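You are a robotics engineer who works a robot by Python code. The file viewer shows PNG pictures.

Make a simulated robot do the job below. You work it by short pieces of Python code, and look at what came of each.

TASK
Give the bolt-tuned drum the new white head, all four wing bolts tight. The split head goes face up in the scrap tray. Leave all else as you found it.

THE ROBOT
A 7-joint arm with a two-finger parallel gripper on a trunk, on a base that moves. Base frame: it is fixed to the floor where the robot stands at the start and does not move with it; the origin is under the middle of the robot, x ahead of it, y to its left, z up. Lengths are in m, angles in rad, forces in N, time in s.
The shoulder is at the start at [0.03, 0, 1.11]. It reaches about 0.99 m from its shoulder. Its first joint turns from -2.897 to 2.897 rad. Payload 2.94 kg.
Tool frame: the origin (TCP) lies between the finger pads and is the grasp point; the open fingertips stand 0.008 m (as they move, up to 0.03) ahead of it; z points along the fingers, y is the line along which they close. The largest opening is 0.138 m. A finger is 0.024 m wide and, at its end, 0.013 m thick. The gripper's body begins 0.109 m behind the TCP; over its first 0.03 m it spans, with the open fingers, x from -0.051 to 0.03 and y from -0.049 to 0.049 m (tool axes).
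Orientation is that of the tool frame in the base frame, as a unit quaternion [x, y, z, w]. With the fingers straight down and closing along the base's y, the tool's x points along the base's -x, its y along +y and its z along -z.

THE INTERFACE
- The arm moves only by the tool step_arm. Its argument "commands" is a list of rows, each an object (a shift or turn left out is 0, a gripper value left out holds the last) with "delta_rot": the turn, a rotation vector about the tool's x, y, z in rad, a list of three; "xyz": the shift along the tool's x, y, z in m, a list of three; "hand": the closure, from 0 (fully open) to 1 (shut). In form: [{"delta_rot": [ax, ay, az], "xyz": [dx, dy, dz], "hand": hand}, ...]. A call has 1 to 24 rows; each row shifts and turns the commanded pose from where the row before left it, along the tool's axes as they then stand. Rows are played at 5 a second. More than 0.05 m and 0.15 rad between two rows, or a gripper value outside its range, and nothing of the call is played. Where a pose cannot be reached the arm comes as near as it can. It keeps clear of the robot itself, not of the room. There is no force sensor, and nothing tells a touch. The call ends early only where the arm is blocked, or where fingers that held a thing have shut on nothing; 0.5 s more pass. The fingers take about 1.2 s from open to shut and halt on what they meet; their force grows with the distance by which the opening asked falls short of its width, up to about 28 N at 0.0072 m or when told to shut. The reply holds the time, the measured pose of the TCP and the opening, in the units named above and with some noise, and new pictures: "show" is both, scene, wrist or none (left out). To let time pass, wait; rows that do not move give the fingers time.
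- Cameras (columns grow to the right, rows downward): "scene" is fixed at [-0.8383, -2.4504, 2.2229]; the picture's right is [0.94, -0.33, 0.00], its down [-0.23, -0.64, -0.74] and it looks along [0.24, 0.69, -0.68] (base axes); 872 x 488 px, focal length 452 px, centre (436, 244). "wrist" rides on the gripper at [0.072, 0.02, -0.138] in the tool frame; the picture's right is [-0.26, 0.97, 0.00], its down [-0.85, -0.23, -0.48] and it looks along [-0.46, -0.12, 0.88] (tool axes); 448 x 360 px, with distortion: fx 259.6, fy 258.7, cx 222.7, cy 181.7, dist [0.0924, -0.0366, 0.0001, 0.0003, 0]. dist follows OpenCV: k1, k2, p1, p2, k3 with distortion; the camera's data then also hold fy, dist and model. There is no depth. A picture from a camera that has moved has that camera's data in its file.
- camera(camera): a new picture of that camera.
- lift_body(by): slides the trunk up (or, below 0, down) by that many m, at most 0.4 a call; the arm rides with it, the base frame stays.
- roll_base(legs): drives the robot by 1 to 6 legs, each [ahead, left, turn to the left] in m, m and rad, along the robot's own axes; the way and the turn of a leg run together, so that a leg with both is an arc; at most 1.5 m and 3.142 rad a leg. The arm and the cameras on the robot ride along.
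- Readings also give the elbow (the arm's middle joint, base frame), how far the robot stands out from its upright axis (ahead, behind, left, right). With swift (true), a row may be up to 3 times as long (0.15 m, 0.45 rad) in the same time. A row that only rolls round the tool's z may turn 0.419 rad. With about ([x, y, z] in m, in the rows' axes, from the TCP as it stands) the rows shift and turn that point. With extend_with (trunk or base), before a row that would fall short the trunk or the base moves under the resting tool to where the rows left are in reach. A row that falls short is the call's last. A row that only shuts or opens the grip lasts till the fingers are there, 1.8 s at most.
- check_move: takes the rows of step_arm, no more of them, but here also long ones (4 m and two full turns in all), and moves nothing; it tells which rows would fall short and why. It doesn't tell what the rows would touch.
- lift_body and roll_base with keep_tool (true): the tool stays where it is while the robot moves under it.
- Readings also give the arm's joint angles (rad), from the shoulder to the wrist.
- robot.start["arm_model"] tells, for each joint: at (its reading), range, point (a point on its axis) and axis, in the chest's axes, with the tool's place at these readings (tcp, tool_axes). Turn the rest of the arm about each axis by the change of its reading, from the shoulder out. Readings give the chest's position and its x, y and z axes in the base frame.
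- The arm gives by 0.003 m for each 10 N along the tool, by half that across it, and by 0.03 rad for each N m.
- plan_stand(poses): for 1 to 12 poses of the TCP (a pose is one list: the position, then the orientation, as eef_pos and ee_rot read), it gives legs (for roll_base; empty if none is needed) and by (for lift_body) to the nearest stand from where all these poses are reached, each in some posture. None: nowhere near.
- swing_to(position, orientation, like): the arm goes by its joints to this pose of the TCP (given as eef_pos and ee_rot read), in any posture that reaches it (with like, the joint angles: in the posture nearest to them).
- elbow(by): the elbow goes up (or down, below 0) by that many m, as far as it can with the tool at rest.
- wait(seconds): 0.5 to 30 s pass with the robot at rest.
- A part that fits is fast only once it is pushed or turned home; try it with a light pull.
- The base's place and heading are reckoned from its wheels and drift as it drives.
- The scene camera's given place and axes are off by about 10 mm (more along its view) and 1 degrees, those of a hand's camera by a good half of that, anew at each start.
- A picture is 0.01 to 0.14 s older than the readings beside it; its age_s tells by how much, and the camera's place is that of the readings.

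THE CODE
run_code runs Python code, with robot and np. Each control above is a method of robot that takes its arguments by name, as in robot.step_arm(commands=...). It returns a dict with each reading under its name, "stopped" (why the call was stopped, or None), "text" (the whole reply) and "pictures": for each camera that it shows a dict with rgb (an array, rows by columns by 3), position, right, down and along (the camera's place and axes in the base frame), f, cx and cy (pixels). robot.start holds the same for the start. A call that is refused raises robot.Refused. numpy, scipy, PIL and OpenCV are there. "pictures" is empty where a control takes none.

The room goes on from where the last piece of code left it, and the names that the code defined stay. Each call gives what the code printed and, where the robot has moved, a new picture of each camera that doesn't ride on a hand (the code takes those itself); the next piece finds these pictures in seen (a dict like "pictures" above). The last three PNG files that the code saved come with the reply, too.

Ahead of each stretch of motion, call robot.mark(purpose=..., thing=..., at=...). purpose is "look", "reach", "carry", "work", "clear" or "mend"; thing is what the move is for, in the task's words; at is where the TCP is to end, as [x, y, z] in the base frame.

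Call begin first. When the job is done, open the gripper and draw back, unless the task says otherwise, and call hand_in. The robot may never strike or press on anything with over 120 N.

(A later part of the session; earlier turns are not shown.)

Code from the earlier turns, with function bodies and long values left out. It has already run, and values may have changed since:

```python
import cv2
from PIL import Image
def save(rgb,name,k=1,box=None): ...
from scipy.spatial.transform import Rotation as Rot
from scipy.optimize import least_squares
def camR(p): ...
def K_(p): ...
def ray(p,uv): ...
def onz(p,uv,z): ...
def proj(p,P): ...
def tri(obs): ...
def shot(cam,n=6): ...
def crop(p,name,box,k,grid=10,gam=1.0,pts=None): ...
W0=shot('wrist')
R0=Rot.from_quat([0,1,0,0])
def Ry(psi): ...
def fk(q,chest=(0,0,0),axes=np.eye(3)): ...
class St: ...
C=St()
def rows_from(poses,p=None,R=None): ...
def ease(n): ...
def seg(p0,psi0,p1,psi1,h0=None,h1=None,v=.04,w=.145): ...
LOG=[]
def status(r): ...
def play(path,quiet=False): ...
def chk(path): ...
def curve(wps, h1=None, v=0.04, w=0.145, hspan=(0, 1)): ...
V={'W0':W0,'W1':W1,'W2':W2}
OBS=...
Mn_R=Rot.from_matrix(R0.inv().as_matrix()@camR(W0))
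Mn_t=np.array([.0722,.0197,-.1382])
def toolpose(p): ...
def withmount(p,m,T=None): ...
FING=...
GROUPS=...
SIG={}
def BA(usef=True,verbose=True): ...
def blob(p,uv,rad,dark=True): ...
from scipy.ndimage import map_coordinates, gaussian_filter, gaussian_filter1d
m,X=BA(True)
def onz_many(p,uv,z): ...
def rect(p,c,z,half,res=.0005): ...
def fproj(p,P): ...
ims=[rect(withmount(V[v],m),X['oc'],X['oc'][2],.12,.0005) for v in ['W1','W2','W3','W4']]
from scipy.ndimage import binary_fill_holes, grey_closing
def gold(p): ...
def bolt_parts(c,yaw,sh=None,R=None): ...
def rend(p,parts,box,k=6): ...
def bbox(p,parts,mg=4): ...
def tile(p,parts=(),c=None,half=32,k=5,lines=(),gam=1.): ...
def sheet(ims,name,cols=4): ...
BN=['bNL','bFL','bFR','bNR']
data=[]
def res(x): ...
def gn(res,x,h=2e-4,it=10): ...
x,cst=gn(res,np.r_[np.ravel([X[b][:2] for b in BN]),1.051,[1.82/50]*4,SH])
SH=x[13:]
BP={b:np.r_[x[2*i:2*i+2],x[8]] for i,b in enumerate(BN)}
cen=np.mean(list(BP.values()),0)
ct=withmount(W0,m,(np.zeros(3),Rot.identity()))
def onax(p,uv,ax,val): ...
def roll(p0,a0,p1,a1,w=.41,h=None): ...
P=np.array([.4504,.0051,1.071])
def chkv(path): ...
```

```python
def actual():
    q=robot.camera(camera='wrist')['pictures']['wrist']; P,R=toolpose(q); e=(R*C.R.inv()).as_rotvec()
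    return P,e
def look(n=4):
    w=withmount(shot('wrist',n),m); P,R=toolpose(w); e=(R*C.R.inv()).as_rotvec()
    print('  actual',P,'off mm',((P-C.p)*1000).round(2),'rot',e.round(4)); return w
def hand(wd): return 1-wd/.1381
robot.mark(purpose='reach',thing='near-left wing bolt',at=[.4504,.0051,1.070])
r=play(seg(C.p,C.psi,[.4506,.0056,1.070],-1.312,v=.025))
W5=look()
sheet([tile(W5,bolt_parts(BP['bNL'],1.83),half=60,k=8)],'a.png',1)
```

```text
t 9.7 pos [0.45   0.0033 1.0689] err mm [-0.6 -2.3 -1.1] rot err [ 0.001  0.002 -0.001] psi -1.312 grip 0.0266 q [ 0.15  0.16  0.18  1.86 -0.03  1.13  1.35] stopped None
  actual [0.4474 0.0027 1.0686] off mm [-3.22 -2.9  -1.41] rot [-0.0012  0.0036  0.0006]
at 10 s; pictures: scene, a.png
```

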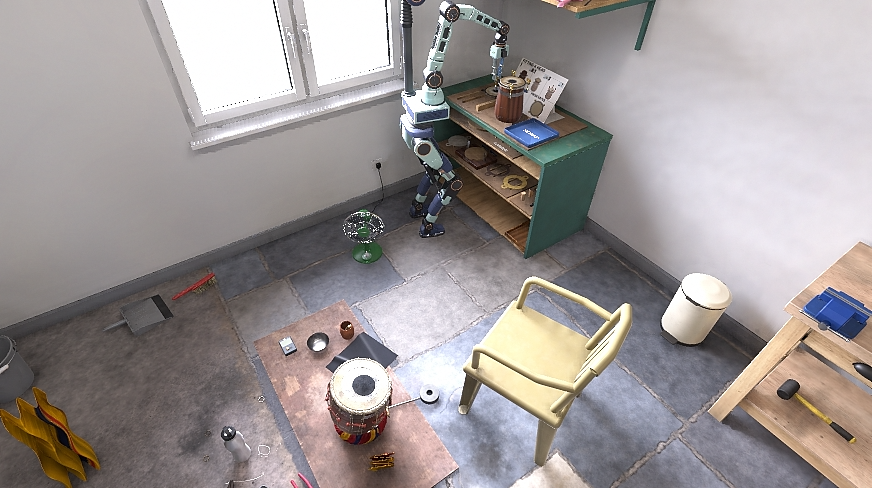

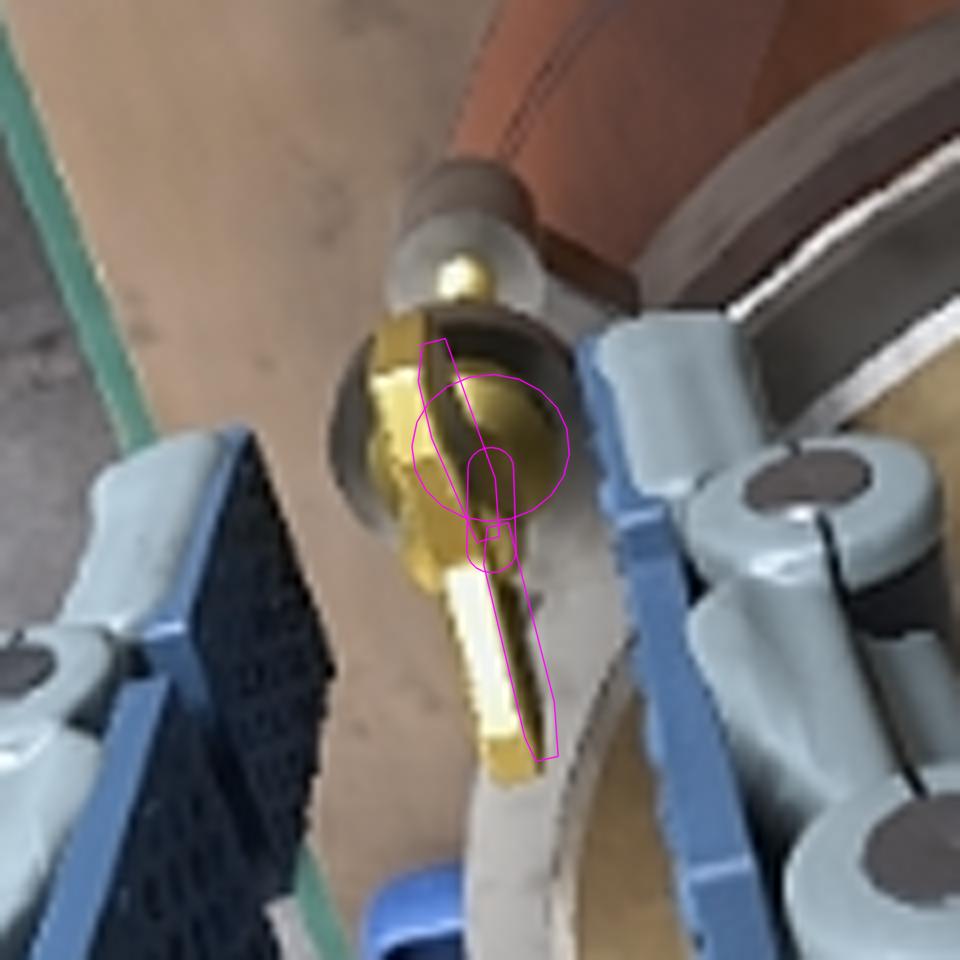

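```python
print(r['text'])
for i in range(3):
    q=robot.camera(camera='wrist')['pictures']['wrist']; P,R=toolpose(q); print(P,(R*R0.inv()).as_euler('zyx'),q['age_s'])
for rr in LOG:
    P,R=fk(rr['joint angles'],np.array(rr['chest position'])); print(P,rr['eef_pos'],rr['chest position'],rr['robot x, y, heading'],(Rot.from_matrix(R)*R0.inv()).as_euler('zyx'),(Rot.from_quat(rr['ee_rot'])*R0.inv()).as_euler('zyx'))
W5b=look()
print(np.abs(W5b['rgb'].astype(float)-W5['rgb']).mean())
crop(W5b,'a.png',(0,0,448,360),2.8,grid=20)
```

```text
time_s: 9.7
eef_pos: [0.45, 0.0033, 1.0689]
ee_rot: [0.61, 0.792, 0.0, -0.001]
grip_width: 0.0266
joint angles: [0.152, 0.157, 0.178, 1.861, -0.03, 1.127, 1.349]
elbow: [0.1184, -0.0068, 1.4596]
joints allow a turn about the tool's z of: [1.571, -5.411]
trunk travel left (down, up): [-0.33, 0.124]
robot x, y, heading: [0.0024, 0.0024, -0.004]
stands out: [0.504, 0.283, 0.283, 0.283]
chest position: [0.0001, 0.0005, 1.1107]
chest axes: [[1.0, 0.0, -0.0004], [0.0, 1.0, 0.0], [0.0004, 0.0, 1.0]]
[0.4474 0.0027 1.0686] [-1.3114  0.0036 -0.0012] 0.05
[0.4474 0.0027 1.0686] [-1.3114  0.0036 -0.0012] 0.05
[0.4474 0.0027 1.0686] [-1.3114  0.0036 -0.0012] 0.05
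[ 0.3849 -0.1105  1.2183] [0.3847, -0.1103, 1.2182] [-0.0002, 0.0005, 1.1107] [0.0024, 0.0024, -0.004] [ 0.4969  0.0062 -0.0018] [ 0.4972  0.0053 -0.0034]
[0.3998 0.0406 1.2087] [0.4006, 0.0398, 1.2076] [-0.0002, 0.0005, 1.1107] [0.0024, 0.0024, -0.004] [ 0.9991  0.0018 -0.0014] [ 1.0016  0.0008 -0.0027]
[0.4348 0.0152 1.1656] [0.4345, 0.0146, 1.1645] [-0.0001, 0.0005, 1.1107] [0.0024, 0.0024, -0.004] [-0.1483  0.0021 -0.0012] [-0.1482  0.0041 -0.0017]
[0.4487 0.0061 1.1254] [0.4488, 0.0049, 1.1243] [-0.0003, 0.0005, 1.1107] [0.0024, 0.0024, -0.004] [-1.3203  0.0032 -0.002 ] [-1.3226  0.0025 -0.0032]
[0.4499 0.0043 1.0693] [0.45, 0.0033, 1.0689] [0.0001, 0.0005, 1.1107] [0.0024, 0.0024, -0.004] [-1.3122  0.0006  0.0006] [-1.3126  0.0016  0.0012]
  actual [0.4474 0.0027 1.0686] off mm [-3.22 -2.9  -1.41] rot [-0.0012  0.0036  0.0006]
2.826756779100529
at 10 s; pictures: a.png
```

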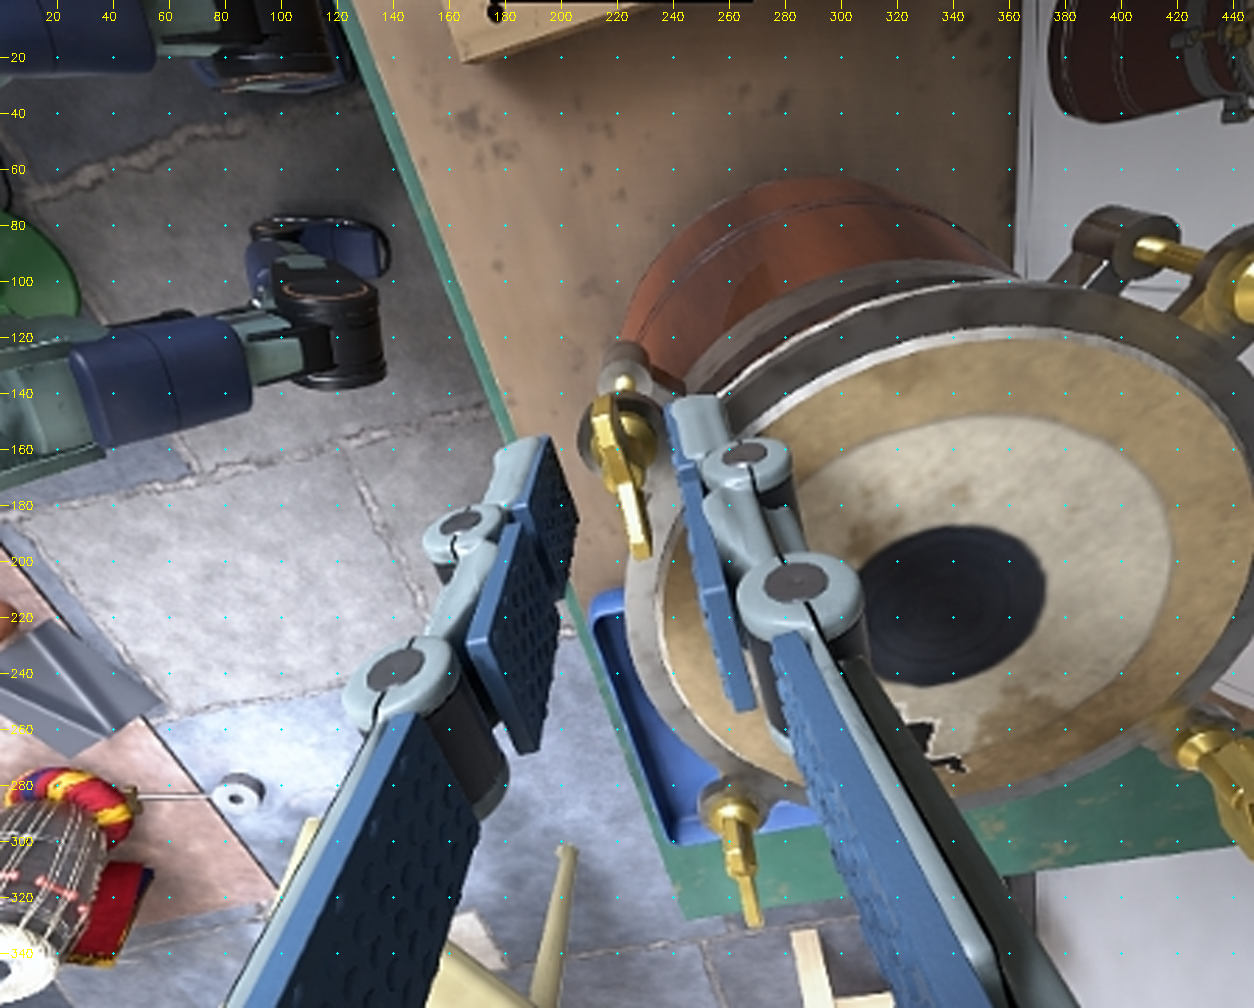

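```python
def fkpose(r):
    P,R=fk(r['joint angles']); A=np.array(r['chest axes']).T
    A=Rot.from_matrix(A)
    return A.apply(P)+r['chest position'],A*Rot.from_matrix(R)
def eepose(r): return np.array(r['eef_pos']),Rot.from_quat(r['ee_rot'])
def campose(p):
    q=p.get('raw',p)
    R=Rot.from_matrix(camR(q))*Mn_R.inv(); return np.array(q['position'])-R.apply(Mn_t),R
def toolpose(p): return p['T'] if 'T' in p else campose(p)
V['W5']=W5b
for v,rr in zip(['W0','W1','W2','W3','W4','W5'],[robot.start]+LOG): V[v]['r']=rr
# sub-pixel edges of circles
def circ(c,rad,n=90):
    a=np.linspace(0,2*np.pi,n,endpoint=False); return np.array(c)+rad*np.c_[np.cos(a),np.sin(a),0*a]
def edges(p,c,rad,chan,sign,win=4,thr=8,n=90):
    g=chan(p['rgb'].astype(float))
    uv=fproj(p,circ(c,rad,n)); t=np.roll(uv,-1,0)-np.roll(uv,1,0); nn=np.c_[t[:,1],-t[:,0]]; nn/=np.linalg.norm(nn,axis=1)[:,None]+1e-12
    nn*=np.sign((nn*(uv-fproj(p,c))).sum(1))[:,None]
    s=np.arange(-win,win+.01,.1); out=[]
    for a,b in zip(uv,nn):
        q=a+s[:,None]*b
        if q.min()<2 or q[:,0].max()>445 or q[:,1].max()>357: continue
        pr=map_coordinates(g,[q[:,1],q[:,0]],order=1); d=sign*gaussian_filter1d(pr,7,order=1,mode='nearest')*10; i=d.argmax()
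        if d[i]>thr and 5<i<len(s)-6: out.append(q[i])
    return np.array(out)
def fitcirc(p,uv,z,c,rad,fixr=False):
    P=onz_many(p,uv,z)[:,:2]
    f=lambda x:np.linalg.norm(P-x[:2],axis=1)-(rad if fixr else x[2])
    x=np.r_[c[:2],rad]
    for sc in (.001,.0003,.00015): x=least_squares(f,x,loss='cauchy',f_scale=sc,x_scale=.001,gtol=1e-14).x
    return x,f(x)
lum=lambda a:a.mean(2)
for v in V:
    p=withmount(V[v],m,fkpose(V[v]['r'])); uv=edges(p,X['oc'],.0265,lum,1,thr=35)
    x,e=fitcirc(p,uv,1.033,X['oc'],.0265); print(v,x,len(uv),np.median(np.abs(e))*1000)
    OBS['oc'][v]=tuple(fproj(p,np.r_[x[:2],1.033])[0])
SIG['oc']=.15
OBS['crackL']['W5']=(345,275.3)
for name,fn in (('cam',lambda p:campose(p)),('ee',lambda p:eepose(p['r'])),('fk',lambda p:fkpose(p['r']))):
    for v in V: V[v]['T']=fn(V[v])
    print(name); m_,X_=BA(True,name=='fk')
```

```text
W0 [ 0.5387 -0.0448  0.0271] 68 0.20878545245612246
W1 [ 0.5358 -0.0438  0.0268] 90 0.16914546609184294
W2 [ 0.5347 -0.0438  0.0268] 90 0.1562237809868885
W3 [ 0.5364 -0.0447  0.027 ] 90 0.1393871596766169
W4 [ 0.5352 -0.0443  0.0269] 76 0.1783079862671174
W5 [ 0.5352 -0.0444  0.027 ] 46 0.13380612321781116
cam
mount [-0.0009  0.0016  0.0128 -0.0164 -0.0041 -0.0004] sd [0.0003 0.0003 0.0011 0.0009 0.0012 0.0014] cost 80.99793871310376
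ee
mount [-0.0013  0.0013  0.013  -0.0157 -0.0033 -0.001 ] sd [0.0002 0.0003 0.0011 0.0008 0.0009 0.0008] cost 34.874266400694616
fk
mount [-0.0015  0.0014  0.0129 -0.014  -0.0045 -0.0043] sd [0.0003 0.0003 0.0011 0.0009 0.0011 0.0011] cost 49.207603836420304
h1 [0.3977 0.1065 0.8268] [[0.0, 0.3], [0.2, -0.1], [0.2, -0.7], [0.4, 0.6]]
h2 [0.4464 0.1188 0.8268] [[-0.1, 0.4], [-0.1, -0.1], [0.0, -0.3]]
h3 [0.4949 0.1312 0.8268] [[-0.1, 0.4], [0.0, -0.1], [-0.0, -0.2]]
h4 [0.5431 0.144  0.8268] [[-0.2, 0.5], [0.0, -0.1], [0.0, -0.3]]
e1 [0.5739 0.2213 0.8036] [[-0.1, 0.3], [0.1, -0.0], [-0.1, -0.1]]
e3 [0.6671 0.3946 0.8036] [[-0.2, 0.4], [0.5, -0.2]]
nc [0.6198 0.3074 0.8067] [[-0.2, 0.4], [0.4, 0.1], [-0.1, -0.1]]
oc [ 0.5353 -0.0437  1.0329] [[0.2, -0.4], [-0.2, 0.1], [-0.1, 0.0], [0.1, -0.7], [0.1, 0.2], [-0.0, -0.0]]
crackL [ 0.5546 -0.1046  1.0331] [[-1.8, 0.1], [-0.0, 0.6], [0.1, 0.5], [0.0, -0.4], [0.2, 0.2], [-0.6, -0.3]]
crackR [ 0.4713 -0.0393  1.033 ] [[-0.2, 0.1], [-0.2, 0.2], [0.0, -0.5]]
crackM [ 0.4949 -0.0471  1.033 ] [[0.0, 0.2], [-0.2, -0.0], [0.1, -0.4]]
bNR [ 0.4856 -0.128   1.0507] [[0.7, 0.4], [-0.0, -0.0], [-0.2, -0.8], [0.2, -0.5]]
bNL [0.4504 0.006  1.0509] [[-0.7, 0.2], [0.4, -0.0], [-0.8, -1.4], [1.1, -0.3]]
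bFR [ 0.6184 -0.0932  1.0507] [[0.6, -0.4], [-0.1, 0.1], [-0.3, 0.8], [-1.2, -0.5], [0.1, 0.1]]
bFL [0.5846 0.0409 1.0507] [[-0.3, 0.7], [-0.6, 2.0], [-0.3, 0.5], [-1.6, -0.9]]
cardBL [0.5973 0.1898 0.8065] [[0.5, 0.4], [0.4, -0.2], [-0.4, 0.3]]
cardTL [0.7516 0.2319 1.053 ] [[-0.0, 0.1], [0.1, -0.1]]
cardBR [ 0.694  -0.2133  0.8065] [[-0.2, -1.2], [-0.0, 0.8]]
tNL [ 0.4217 -0.211   0.8147] [[1.4, -0.2], [-1.1, -0.0]]
tNR [ 0.483  -0.4334  0.8148] [[-0.2, -0.6], [-0.0, 0.4]]
matNR [ 0.4736 -0.4409  0.7903] [[0.1, -0.6], [-0.2, 0.3], [-0.0, 0.1]]
matFL [0.7633 0.4987 0.7903] [[-0.1, 0.5], [0.3, -0.4]]
matFR [ 0.9751 -0.3117  0.7903] [[0.1, -0.6], [-0.2, 0.4]]
blkN1 [0.3756 0.1128 0.8268] [[-0.1, 0.3], [0.2, -0.2], [0.0, -0.0]]
blkN0 [0.3831 0.0899 0.7903] [[-0.3, 0.4], [-0.5, -0.2], [0.5, -0.8]]
e4 [0.7081 0.2612 0.8036] [[-0.0, 0.0], [-0.0, -0.0]]
e2 [0.5346 0.3547 0.8036] [[0.0, -0.0], [0.0, 0.0]]
fing [ 0.0117  0.0078 -0.026 ] [[0.6, -0.2], [0.9, -0.8], [-0.8, 0.3], [-0.5, 2.0], [-0.3, -0.3], [-0.6, -0.7], [0.6, 0.2], [0.8, 0.7]]
at 10 s; pictures: none, as the robot has not moved
```

```python
def fuse(p,r):
    Ts=[campose(p),eepose(r),fkpose(r)]; w=np.array([.2,.4,.4])
    return sum(a*T[0] for a,T in zip(w,Ts)),Rot.concatenate([T[1] for T in Ts]).mean(w)
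for v in V: V[v]['T0']=V[v]['T']=fuse(V[v],V[v]['r'])
FING2=[((1,-.0133,.0277),(195.5,155)),((-1,-.0133,.0277),(206.2,185.5)),((1,.0133,.0277),(237,144.5))]
def BA2(verbose=True):
    names=list(OBS); vs=list(V)
    X0=np.array([tri([(withmount(V[v],m),uv) for v,uv in OBS[k].items()])[0] for k in names])
    nv=len(vs)
    def T_(v,d): return V[v]['T0'][0]+d[:3],Rot.from_rotvec(d[3:])*V[v]['T0'][1]
    def res(x,rep=False):
        mm=x[:6];f=x[6:9];D=x[9:9+6*nv].reshape(-1,6);X=x[9+6*nv:].reshape(-1,3)
        out=[mm[:3]/.008,mm[3:]/.01,[(f[0]-.012)/.001,(f[1]-.008)/.001,(f[2]+.02)/.02],(D[:,:3]/.0005).ravel(),(D[:,3:]/.0012).ravel()]
        for v,d in zip(vs,D):
            cam=withmount(V[v],mm,T_(v,d)); ii=[i for i,k in enumerate(names) if v in OBS[k]]
            e=fproj(cam,X[ii])-np.array([OBS[names[i]][v] for i in ii]); sg=np.array([SIG.get(names[i],.15 if names[i][0] in 'he' else .8) for i in ii])
            out.append((e/sg[:,None]).ravel())
            if rep: print(v,d*1000)
        for g in GROUPS:
            z=np.array([X[names.index(k),2] for k in g if k in names]); out.append((z-z.mean())/.0004)
        ct=withmount(W0,mm,(np.zeros(3),Rot.identity()))
        e=[fproj(ct,[a*f[0],b*.069,f[1+c]])[0]-uv for (a,b,c),uv in FING]+[fproj(ct,[a*f[0],b,c])[0]-uv for (a,b,c),uv in FING2]
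        out+=[a/.7 for a in e]
        if rep: print('fing',f,np.round(e,1).tolist())
        return np.concatenate(out)
    s=least_squares(res,np.r_[m,.012,.008,-.026,np.zeros(6*nv),X0.ravel()],loss='soft_l1',x_scale=.001,max_nfev=30)
    cov=np.linalg.inv(s.jac.T@s.jac)
    print('mount',s.x[:6],'sd',np.sqrt(np.diag(cov))[:6],'cost',s.cost)
    if verbose: res(s.x,True)
    for v,d in zip(vs,s.x[9:9+6*nv].reshape(-1,6)): V[v]['T']=T_(v,d)
    return s.x[:6],dict(zip(names,s.x[9+6*nv:].reshape(-1,3)))
m,X=BA2()
for k in X: print(k,X[k])
def rend(p,parts,box,k=8):
    x0,y0,x1,y1=box; im=np.zeros(((y1-y0)*k,(x1-x0)*k),np.uint8)
    for q in parts:
        uv=((fproj(p,q)-[x0,y0]+.5)*k-.5)*16
        cv2.fillConvexPoly(im,cv2.convexHull(uv.round().astype(np.int32)),255,cv2.LINE_8,4)
    return cv2.resize(im.astype(np.float32)/255,(x1-x0,y1-y0),interpolation=cv2.INTER_AREA)
def gmask(p,bx):
    a=p['rgb'].astype(float); R,G,B=a[...,0],a[...,1],a[...,2]
    s=(G-B)-.8*np.clip(R-G,0,None)
    g=np.maximum(np.clip((s-12)/14,0,1),np.clip((np.minimum(R,G)-225)/20,0,1)*(G-B>5))
    g=grey_closing(g,3)[bx[1]:bx[3],bx[0]:bx[2]]
    return gaussian_filter(np.maximum(g,binary_fill_holes(g>.5)&(g<=.5)),.7)
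data=[]
for i,b in enumerate(BN):
    for v in list(OBS[b])+(['W5'] if b in('bNL','bNR') else []):
        if (b,v)==('bNR','W4'): continue
        p=withmount(V[v],m); bx=bbox(p,bolt_parts(BP[b],1.82),6); data.append((i,p,bx,gmask(p,bx)))
def res(x):
    sh=x[13:]
    return np.concatenate([(gaussian_filter(rend(p,bolt_parts(np.r_[x[2*i:2*i+2],x[8]],x[9+i]*50,sh),bx),.7)-g).ravel() for i,p,bx,g in data]+[(sh-SH)/.002])
x,cst=gn(res,np.r_[np.ravel([BP[b][:2] for b in BN]),1.052,[1.82/50]*4,SH])
print(x[:8].reshape(4,2),x[8],x[9:13]*50,x[13:],cst)
SH=x[13:]; BP={b:np.r_[x[2*i:2*i+2],x[8]] for i,b in enumerate(BN)}
cen=np.mean(list(BP.values()),0); print(cen,[(np.linalg.norm((BP[b]-cen)[:2]).round(4),(np.arctan2(*(BP[b]-cen)[1::-1])%(np.pi/2)).round(4)) for b in BN])
sheet([tile(p,bolt_parts(BP[BN[i]],x[9+i]*50),k=4) for i,p,bx,g in data],'a.png',5)
print(V['W5']['T'][0],BP['bNL']-V['W5']['T'][0])
```

```text
mount [-0.0016  0.0013  0.0133 -0.0143 -0.0033 -0.0034] sd [0.0003 0.0003 0.0007 0.0013 0.0015 0.0017] cost 28.674119133977854
W0 [-0.0622  0.1298  0.1032  0.271   0.2625  0.0824]
W1 [ 0.4146 -0.0195 -0.1074 -0.0587 -1.0678 -0.4873]
W2 [-0.2037 -0.1642  0.3342 -0.0632  0.3781  0.4552]
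W3 [-0.2398  0.0445 -0.2018 -0.1003 -0.1385 -0.3112]
W4 [-0.109  -0.0615 -0.1294 -0.1663  0.2427  0.1508]
W5 [ 0.2949  0.0672  0.0385  0.0694 -0.0498  0.0251]
fing [ 0.0116  0.008  -0.0256] [[0.5, -0.3], [0.8, -1.2], [-0.8, 0.1], [-0.5, 1.5], [-0.6, -0.2], [-0.9, -0.8], [0.4, 0.3], [0.5, 0.5], [0.4, -0.0], [0.4, -0.0], [-0.4, 0.2]]
h1 [0.398  0.1058 0.8275]
h2 [0.4461 0.1185 0.8274]
h3 [0.4945 0.131  0.8274]
h4 [0.5426 0.1437 0.8274]
e1 [0.5732 0.2208 0.8045]
e3 [0.6666 0.3938 0.8046]
nc [0.6192 0.3069 0.8072]
oc [ 0.5347 -0.0437  1.0336]
crackL [ 0.5538 -0.1043  1.0337]
crackR [ 0.4708 -0.0393  1.0337]
crackM [ 0.4944 -0.0471  1.0337]
bNR [ 0.4854 -0.1278  1.0511]
bNL [0.4502 0.0057 1.0513]
bFR [ 0.6174 -0.0931  1.0511]
bFL [0.5838 0.0404 1.0512]
cardBL [0.5963 0.1892 0.8082]
cardTL [0.7521 0.2325 1.0526]
cardBR [ 0.6928 -0.2125  0.8082]
tNL [ 0.4223 -0.2102  0.8128]
tNR [ 0.4838 -0.4334  0.8128]
matNR [ 0.4732 -0.4389  0.7914]
matFL [0.7625 0.498  0.7914]
matFR [ 0.9734 -0.3107  0.7914]
blkN1 [0.3756 0.1125 0.8274]
blkN0 [0.383  0.0901 0.7914]
e4 [0.7066 0.2607 0.8045]
e2 [0.5337 0.3539 0.8045]
[[ 0.4503  0.0056]
 [ 0.5832  0.0403]
 [ 0.618  -0.0928]
 [ 0.485  -0.1273]] 1.0520971643784305 [1.8261 1.8352 1.843  1.8391] [ 0.0077 -0.0213 -0.0172 -0.015   0.0047  0.002  -0.0116  0.0174 -0.0045
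  0.0174  0.0061  0.0109  0.008 ] 350.23094084022875
[ 0.5341 -0.0435  1.0521] [(np.float64(0.0972), np.float64(1.0402)), (np.float64(0.0971), np.float64(1.0409)), (np.float64(0.0972), np.float64(1.0401)), (np.float64(0.0971), np.float64(1.0403))]
[0.4497 0.0037 1.069 ] [ 0.0006  0.002  -0.0169]
at 10 s; pictures: a.png
```

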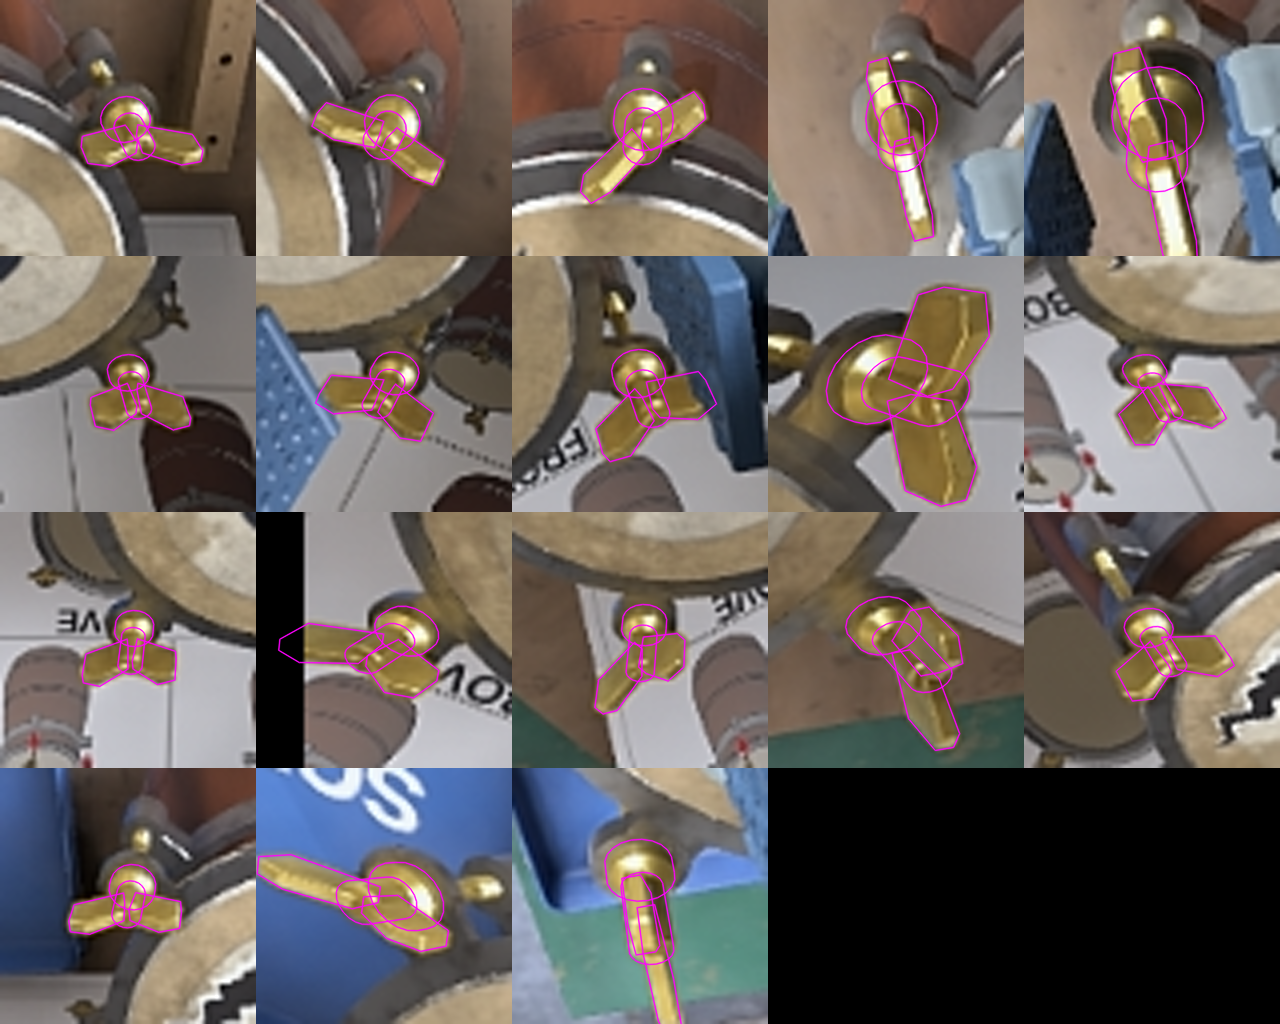

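```python
DC=np.array([.5341,-.0435]); SPOT=np.array([.5347,-.0437,1.0336])
def look(n=3):
    w=shot('wrist',n); w['r']=C.r; w['T0']=w['T']=fuse(w,C.r); w=withmount(w,m); P,R=w['T']; e=(R*C.R.inv()).as_rotvec()
    print('  fused',P,'off mm',((P-C.p)*1000).round(1),'rot',e.round(4)); return w
def fitbolt(p,c,yaw,fitz=False,show=None):
    c=np.array(c,float); bx=bbox(p,bolt_parts(c,yaw),8); g=gmask(p,bx)
    f=lambda x:(gaussian_filter(rend(p,bolt_parts(np.r_[x[:2],x[3] if fitz else c[2]],x[2]*50),bx),.7)-g).ravel()
    x,cs=gn(f,np.r_[c[:2],yaw/50,[c[2]] if fitz else []],it=25)
    cc=np.r_[x[:2],x[3] if fitz else c[2]]
    if show: sheet([tile(p,bolt_parts(cc,x[2]*50),half=50,k=8)],show,1)
    return cc,x[2]*50,cs
def spot(p,c=None):
    c=SPOT if c is None else c
    uv=edges(p,c,.0268,lum,1,win=6,thr=30)
    if len(uv)<20: return None
    x,e=fitcirc(p,uv,c[2],c,.0268); return ((x[:2]-c[:2])*1000).round(2),round(x[2]*1000,2),len(uv)
r=play([(C.p+[.0005,.0018,.0005],C.psi,hand(.018))])
w=look(); c,yw,cs=fitbolt(w,BP['bNL'],1.826); print(c,yw,'rel mm',(c-w['T'][0])*1000,spot(w))
```

```text
t 10.4 pos [0.4501 0.0051 1.0695] err mm [-1.  -2.3 -1. ] rot err [-0.     0.003 -0.001] psi -1.312 grip 0.0175 q [ 0.15  0.16  0.18  1.86 -0.03  1.13  1.35] stopped None
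  fused [0.4499 0.0058 1.0702] off mm [-1.2 -1.6 -0.3] rot [0.0002 0.0017 0.0002]
[0.4503 0.0057 1.0521] 1.8210378498352466 rel mm [  0.4824  -0.1644 -18.0978] (array([0.14, 0.02]), np.float64(26.73), 72)
at 10 s; pictures: scene
```

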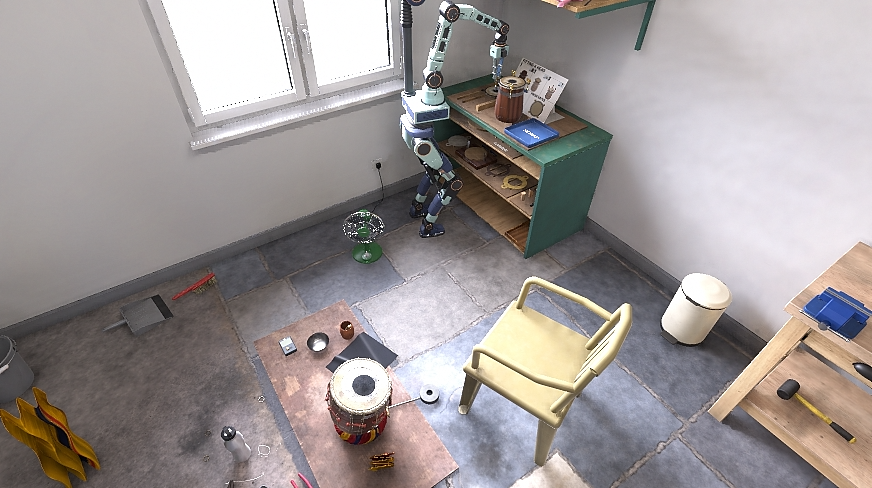

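```python
robot.mark(purpose='work',thing='near-left wing bolt',at=[.4503,.0056,1.070])
p1=C.p+[.0004,-.0001,0]
r=play([(p1,C.psi,None),(p1,C.psi,1.)])
wa=look(); print(spot(wa))
r=play(roll(C.p,C.psi,C.p+[0,0,.0003],C.psi+1.57))
wb=look(); print(spot(wb))
sheet([tile(w_,bolt_parts(BP['bNL'],a),half=60,k=5) for w_,a in ((wa,1.826),(wb,1.826+1.57))],'a.png',2)
crop(wb,'b.png',(0,0,448,360),2.5,grid=20)
```

```text
t 11.3 pos [0.4511 0.0062 1.0695] err mm [-0.4 -1.1 -1. ] rot err [ 0.001  0.002 -0.001] psi -1.312 grip 0.0089 q [ 0.15  0.16  0.18  1.86 -0.03  1.13  1.35] stopped None
  fused [0.4507 0.0061 1.0698] off mm [-0.8 -1.2 -0.7] rot [ 0.0012  0.0016 -0.0003]
(array([-0.44,  0.68]), np.float64(26.68), 71)
t 12.7 pos [0.4513 0.0067 1.0698] err mm [-0.2 -0.6 -1. ] rot err [0.    0.    0.003] psi 0.258 grip 0.0097 q [ 0.32  0.17  0.37  1.86 -0.06  1.13 -0.19] stopped None
  fused [0.4511 0.0067 1.0703] off mm [-0.4 -0.6 -0.5] rot [0.0012 0.0001 0.0048]
(array([0.53, 2.04]), np.float64(27.49), 36)
at 13 s; pictures: scene, a.png, b.png
```

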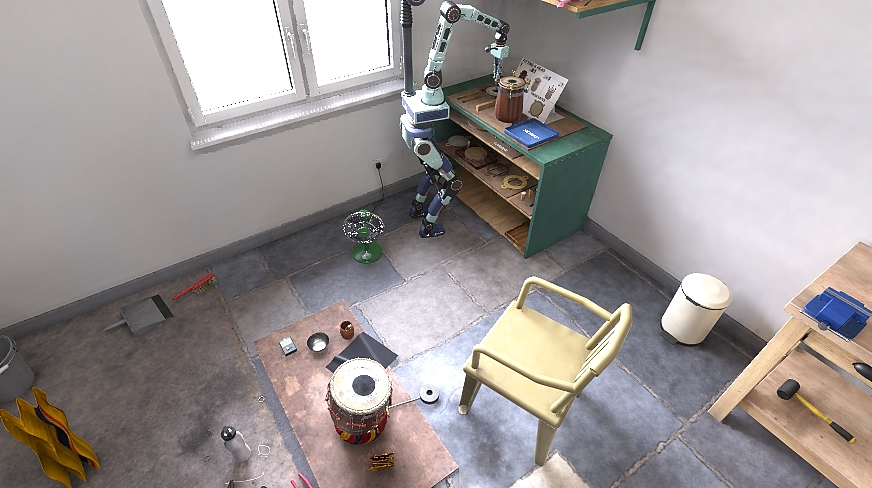

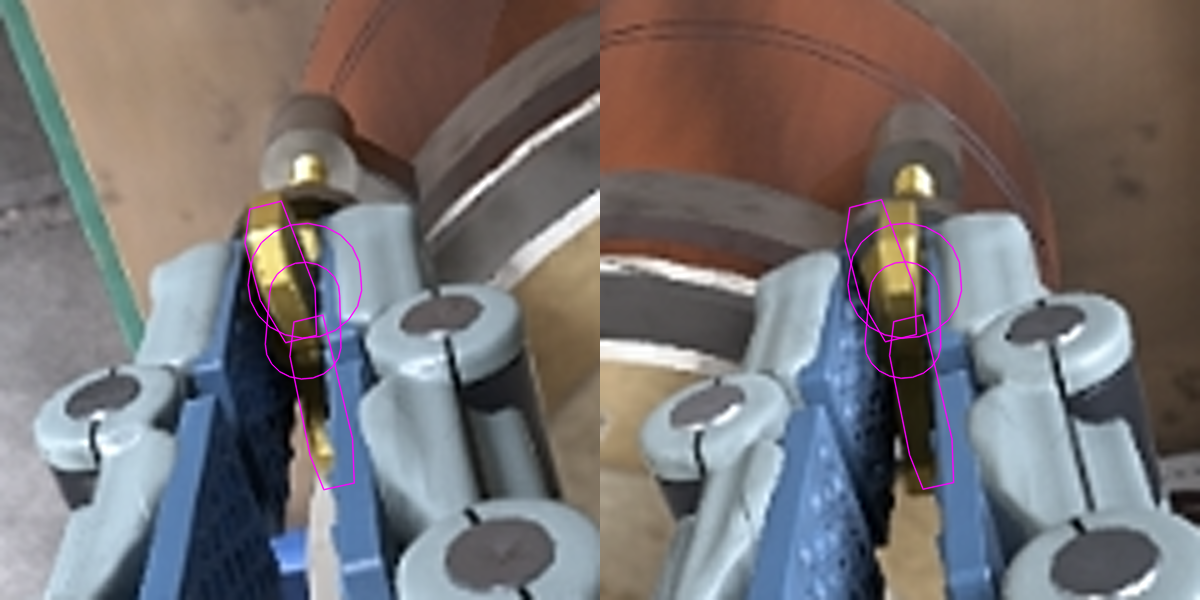

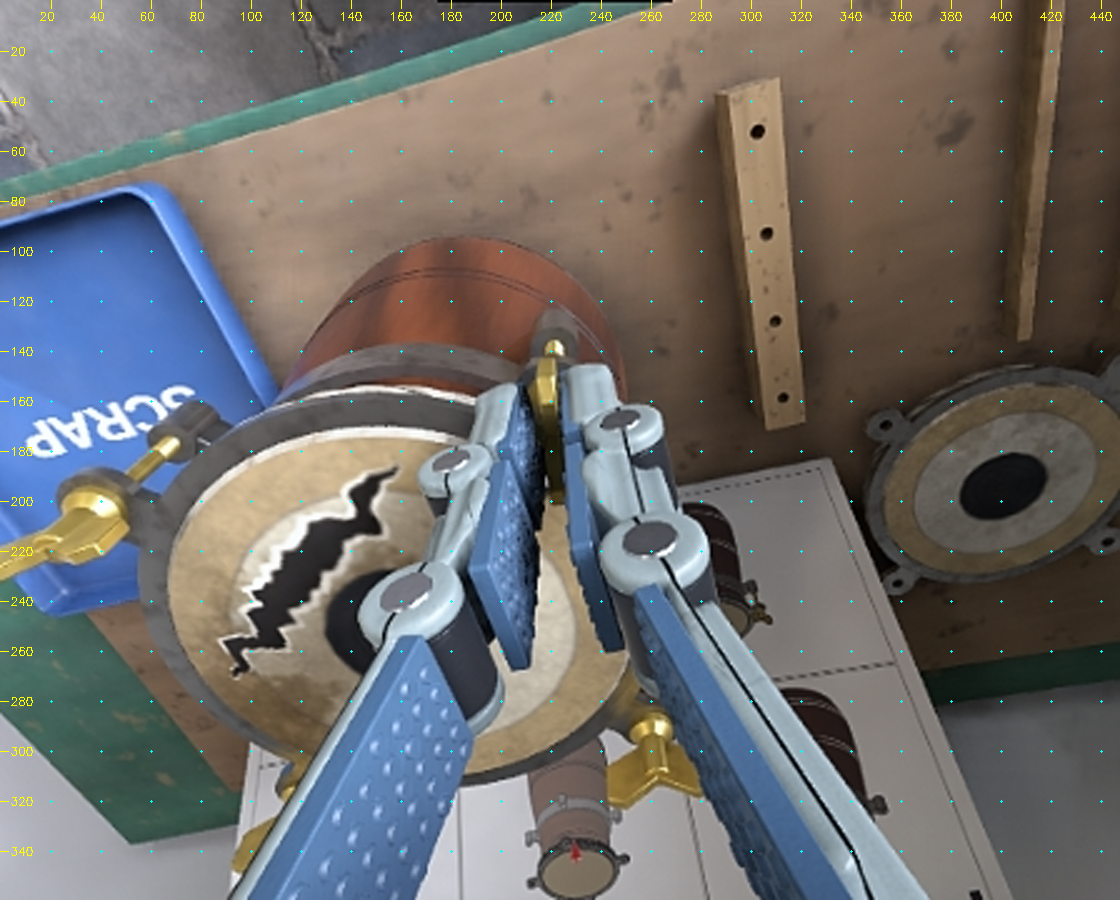

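```python
print(fitbolt(wb,BP['bNR'],1.83),BP['bNR'])
for k in ['h1','h2','h3','h4']:
    uv=blob(wb,fproj(wb,X[k])[0],4); print(k,(onz(wb,uv,X[k][2])-X[k])*1000)
print('crackR',(onz(wb,(159,186),1.0337)-X['crackR'])*1000)
V['wb']=wb
p1=np.array([.4507,.0062,1.0712])
r=play(roll(C.p,C.psi,p1+[0,0,.0004],2.9))
wc=look(); print(spot(wc))
crop(wc,'b.png',(0,0,448,360),2.5,grid=20)
print([l for l in r['text'].split('\n') if 'allow' in l])
```

```text
(array([ 0.4859, -0.1259,  1.0521]), np.float64(1.8444819857286716), np.float64(52.44414726169831)) [ 0.485  -0.1273  1.0521]
h1 [0.5305 0.8177 0.    ]
h2 [0.4875 0.8051 0.    ]
h3 [0.1947 1.1788 0.    ]
h4 [0.2855 0.9752 0.    ]
crackR [0.4543 1.4877 0.0249]
t 14.8 pos [0.4502 0.0061 1.0699] err mm [-0.5 -0.1 -1.7] rot err [0.002 0.002 0.001] psi 2.900 grip 0.0097 q [ 0.53  0.19  0.61  1.86 -0.12  1.14 -2.78] stopped None
  fused [0.4503 0.006  1.0705] off mm [-0.4 -0.2 -1.1] rot [0.0025 0.002  0.0021]
None
["joints allow a turn about the tool's z of: [5.934, -1.047]"]
at 15 s; pictures: scene, b.png
```

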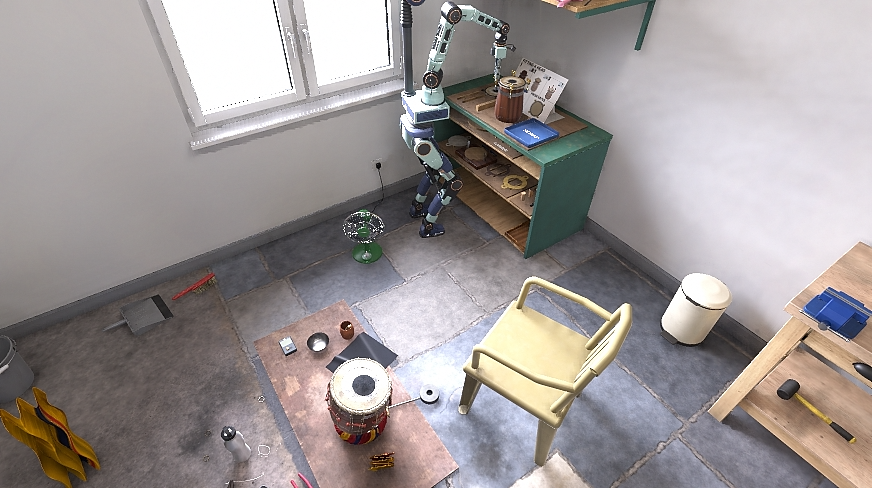

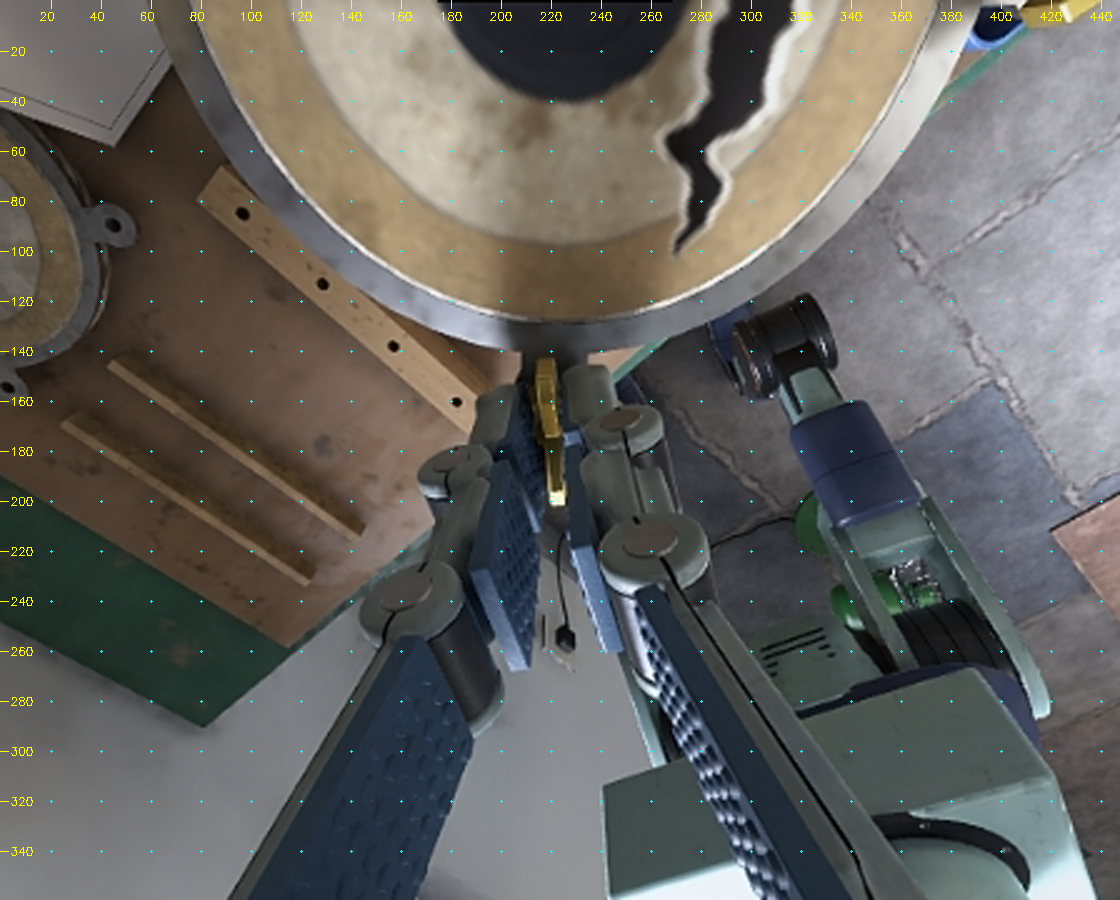

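```python
V['wc']=wc
# photometric template of the old head, for the hand's place over the drum
def headpts():
    g=np.arange(-.073,.0731,.001); xx,yy=np.meshgrid(g,g); k=np.hypot(xx,yy)<.073
    return np.c_[xx[k],yy[k],0*xx[k]]+SPOT
HP=headpts()
def feat(p,s):
    a=p['rgb'].astype(float)[...,2]+8; return np.log(gaussian_filter(a,s))
def samp(f,uv): return map_coordinates(f,[uv[:,1],uv[:,0]],order=1,cval=np.nan)
blue=lambda a:a[...,2]
for v in ['W1','W2','W3','W4','W5','wb','wc']:
    p=withmount(V[v],m); o=[]
    for rad,ch,sg,th in ((.0268,lum,1,20),(.0555,blue,-1,5)):
        uv=edges(p,SPOT,rad,ch,sg,thr=th,n=240); x,e=fitcirc(p,uv,SPOT[2],SPOT,rad); o.append(np.r_[(x[:2]-SPOT[:2])*1000,x[2]*1000,(np.abs(e)<.0003).sum()].round(2))
    print(v,*o)
r=play(roll(C.p,C.psi,C.p+[0,0,.0015],3.45))
wd=look()
crop(wd,'b.png',(0,0,448,360),2.5,grid=20)
print([l for l in r['text'].split('\n') if 'allow' in l])
for rad,ch,sg,th in ((.0268,lum,1,20),(.0555,blue,-1,5)):
    uv=edges(wd,SPOT,rad,ch,sg,thr=th,n=240); x,e=fitcirc(wd,uv,SPOT[2],SPOT,rad); print(np.r_[(x[:2]-SPOT[:2])*1000,x[2]*1000,(np.abs(e)<.0003).sum()].round(2))
sheet([tile(w_,c=w_['T'][0]-[0,0,.02],half=45,k=5) for w_ in (wb,wc,wd)],'a.png',3)
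```

```text
W1 [  0.03   0.06  26.72 191.  ] [  0.18   0.18  55.43 134.  ]
W2 [ -0.01   0.05  26.75 203.  ] [  0.16   0.15  55.54 141.  ]
W3 [  0.03  -0.09  26.76 192.  ] [  0.2    0.34  55.3  126.  ]
W4 [  0.04   0.11  26.66 158.  ] [  0.08   0.33  55.33 110.  ]
W5 [  0.03   0.03  26.68 152.  ] [  0.11   0.29  55.37 101.  ]
wb [ 0.8   1.85 27.3  89.  ] [  0.82   1.31  55.51 101.  ]
wc [-0.81  0.72 26.76 38.  ] [-0.33  0.84 55.75 82.  ]
t 15.8 pos [0.4503 0.0055 1.0693] err mm [-0.4 -0.7 -3.8] rot err [ 0.002 -0.002  0.003] psi 3.450 grip 0.0097 q [ 1.08  0.44  1.38  1.86 -0.46  1.22 -3.01] stopped None
  fused [0.4502 0.0057 1.0703] off mm [-0.5 -0.5 -2.8] rot [ 0.0018 -0.003   0.0043]
["joints allow a turn about the tool's z of: [6.283, -0.524]"]
[-0.51  1.14 26.68 67.  ]
[-0.22  1.29 55.47 89.  ]
at 16 s; pictures: scene, b.png, a.png
```

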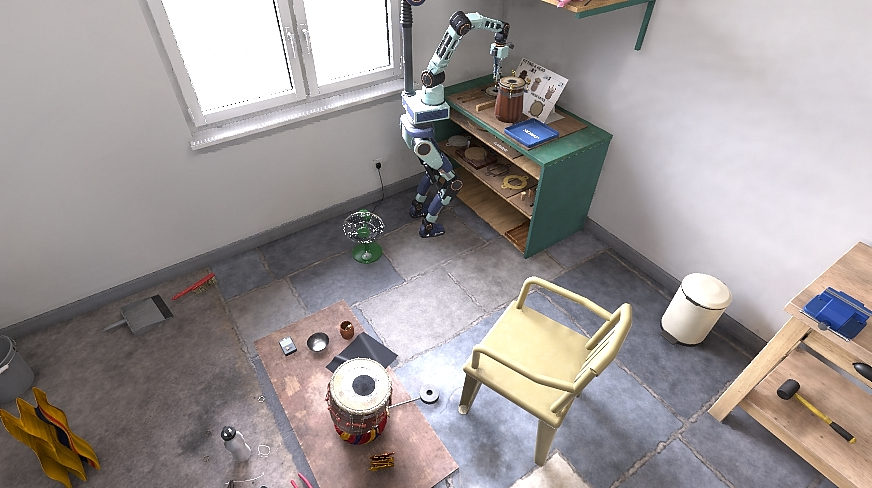

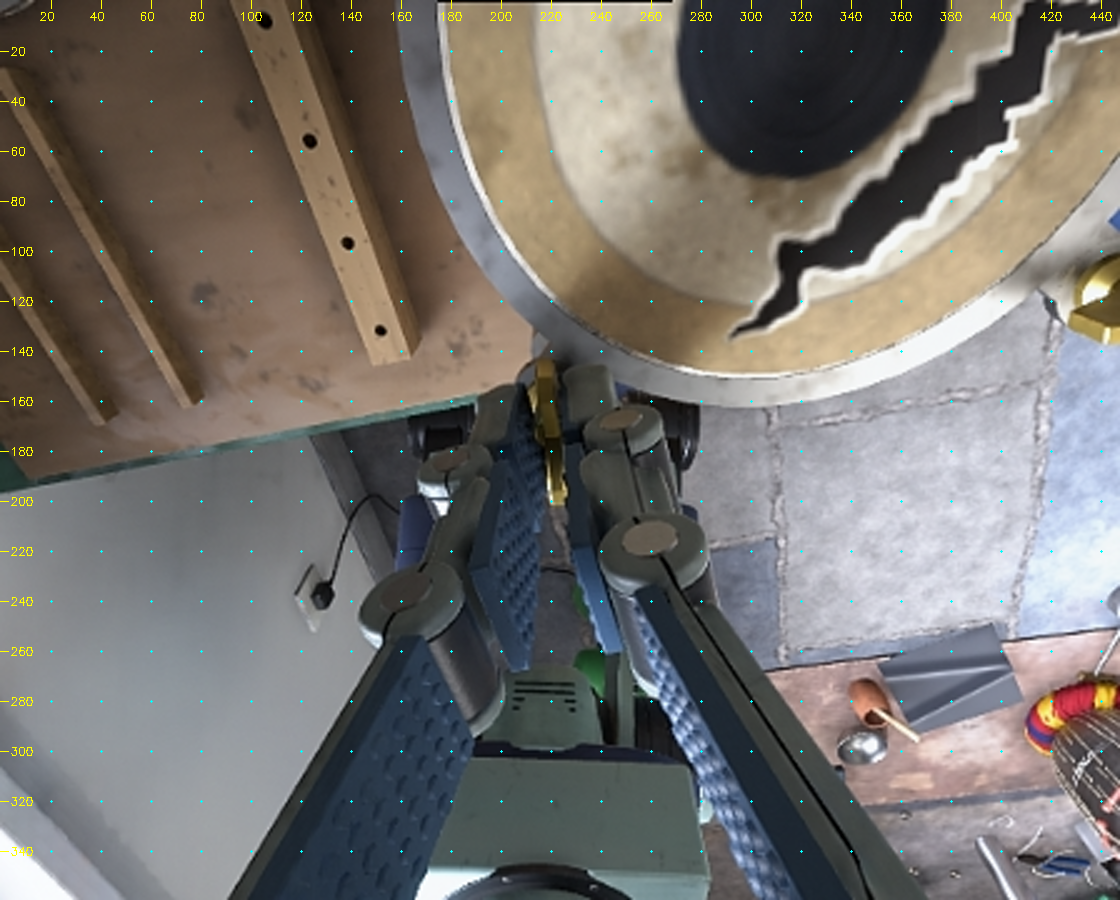

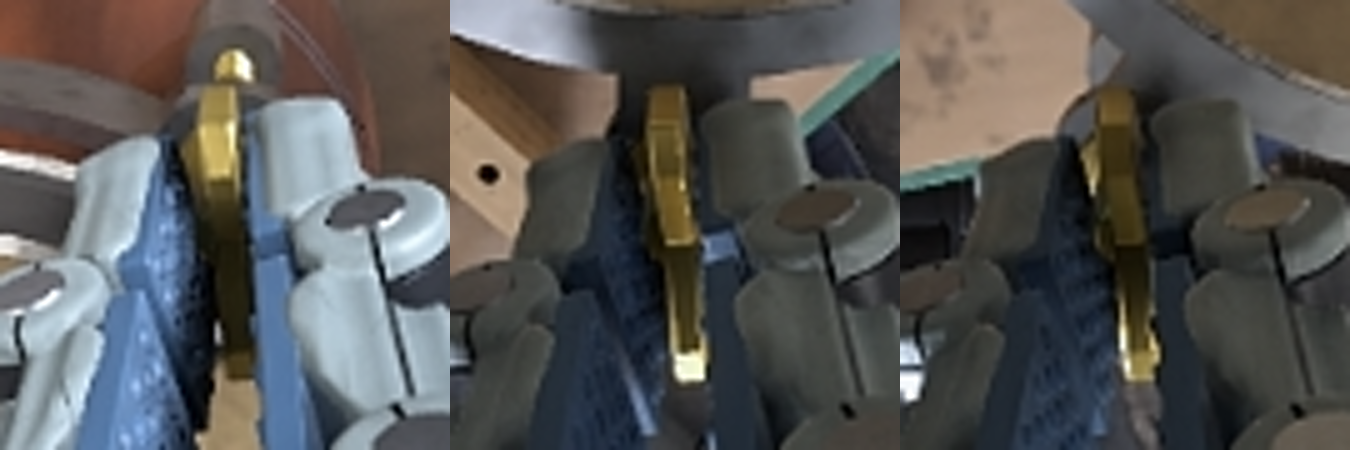

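```python
V['wd']=wd
def drumoff(p,verbose=False):
    o=[]
    for rad,ch,sg,th in ((.0267,lum,1,20),(.0554,blue,-1,5)):
        uv=edges(p,SPOT,rad,ch,sg,thr=th,n=240,win=5)
        if len(uv)<25: continue
        x,e=fitcirc(p,uv,SPOT[2],SPOT,rad,True); o.append(np.r_[(x[:2]-SPOT[:2])*1000,(np.abs(e)<.0003).sum()].round(1))
    return o
p1=np.array([.4505,.0060,1.0712])
path=[(p1,C.psi,None),(p1,C.psi,hand(.047))]+roll(p1,C.psi,p1,-2.9)
r=play(path)
w=look(); c,yw,cs=fitbolt(w,BP['bNL']+[0,0,.0008],-3.03,show='a.png'); print(c,yw,'rel mm',(c-w['T'][0])*1000,drumoff(w))
print(fitbolt(w,c,yw,True))
print([l for l in r['text'].split('\n') if 'allow' in l])
```

```text
t 20.6 pos [0.4506 0.0056 1.0698] err mm [ 0.1 -0.4 -1.4] rot err [ 0.002  0.002 -0.001] psi -2.900 grip 0.0474 q [ 0.3   0.17  0.35  1.85 -0.06  1.14  2.97] stopped None
  fused [0.4507 0.0058 1.0708] off mm [ 0.2 -0.2 -0.4] rot [0.0014 0.0024 0.0008]
[0.4488 0.0056 1.0529] -2.9922803956976987 rel mm [ -1.9605  -0.1369 -17.9382] [array([-1. ,  0.4, 54. ]), array([-0.9,  0.5, 78. ])]
(array([0.4438, 0.0059, 1.0433]), np.float64(-2.9823472312175303), np.float64(22.525470293866647))
["joints allow a turn about the tool's z of: [0.0, -6.283]"]
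at 21 s; pictures: scene, a.png
```

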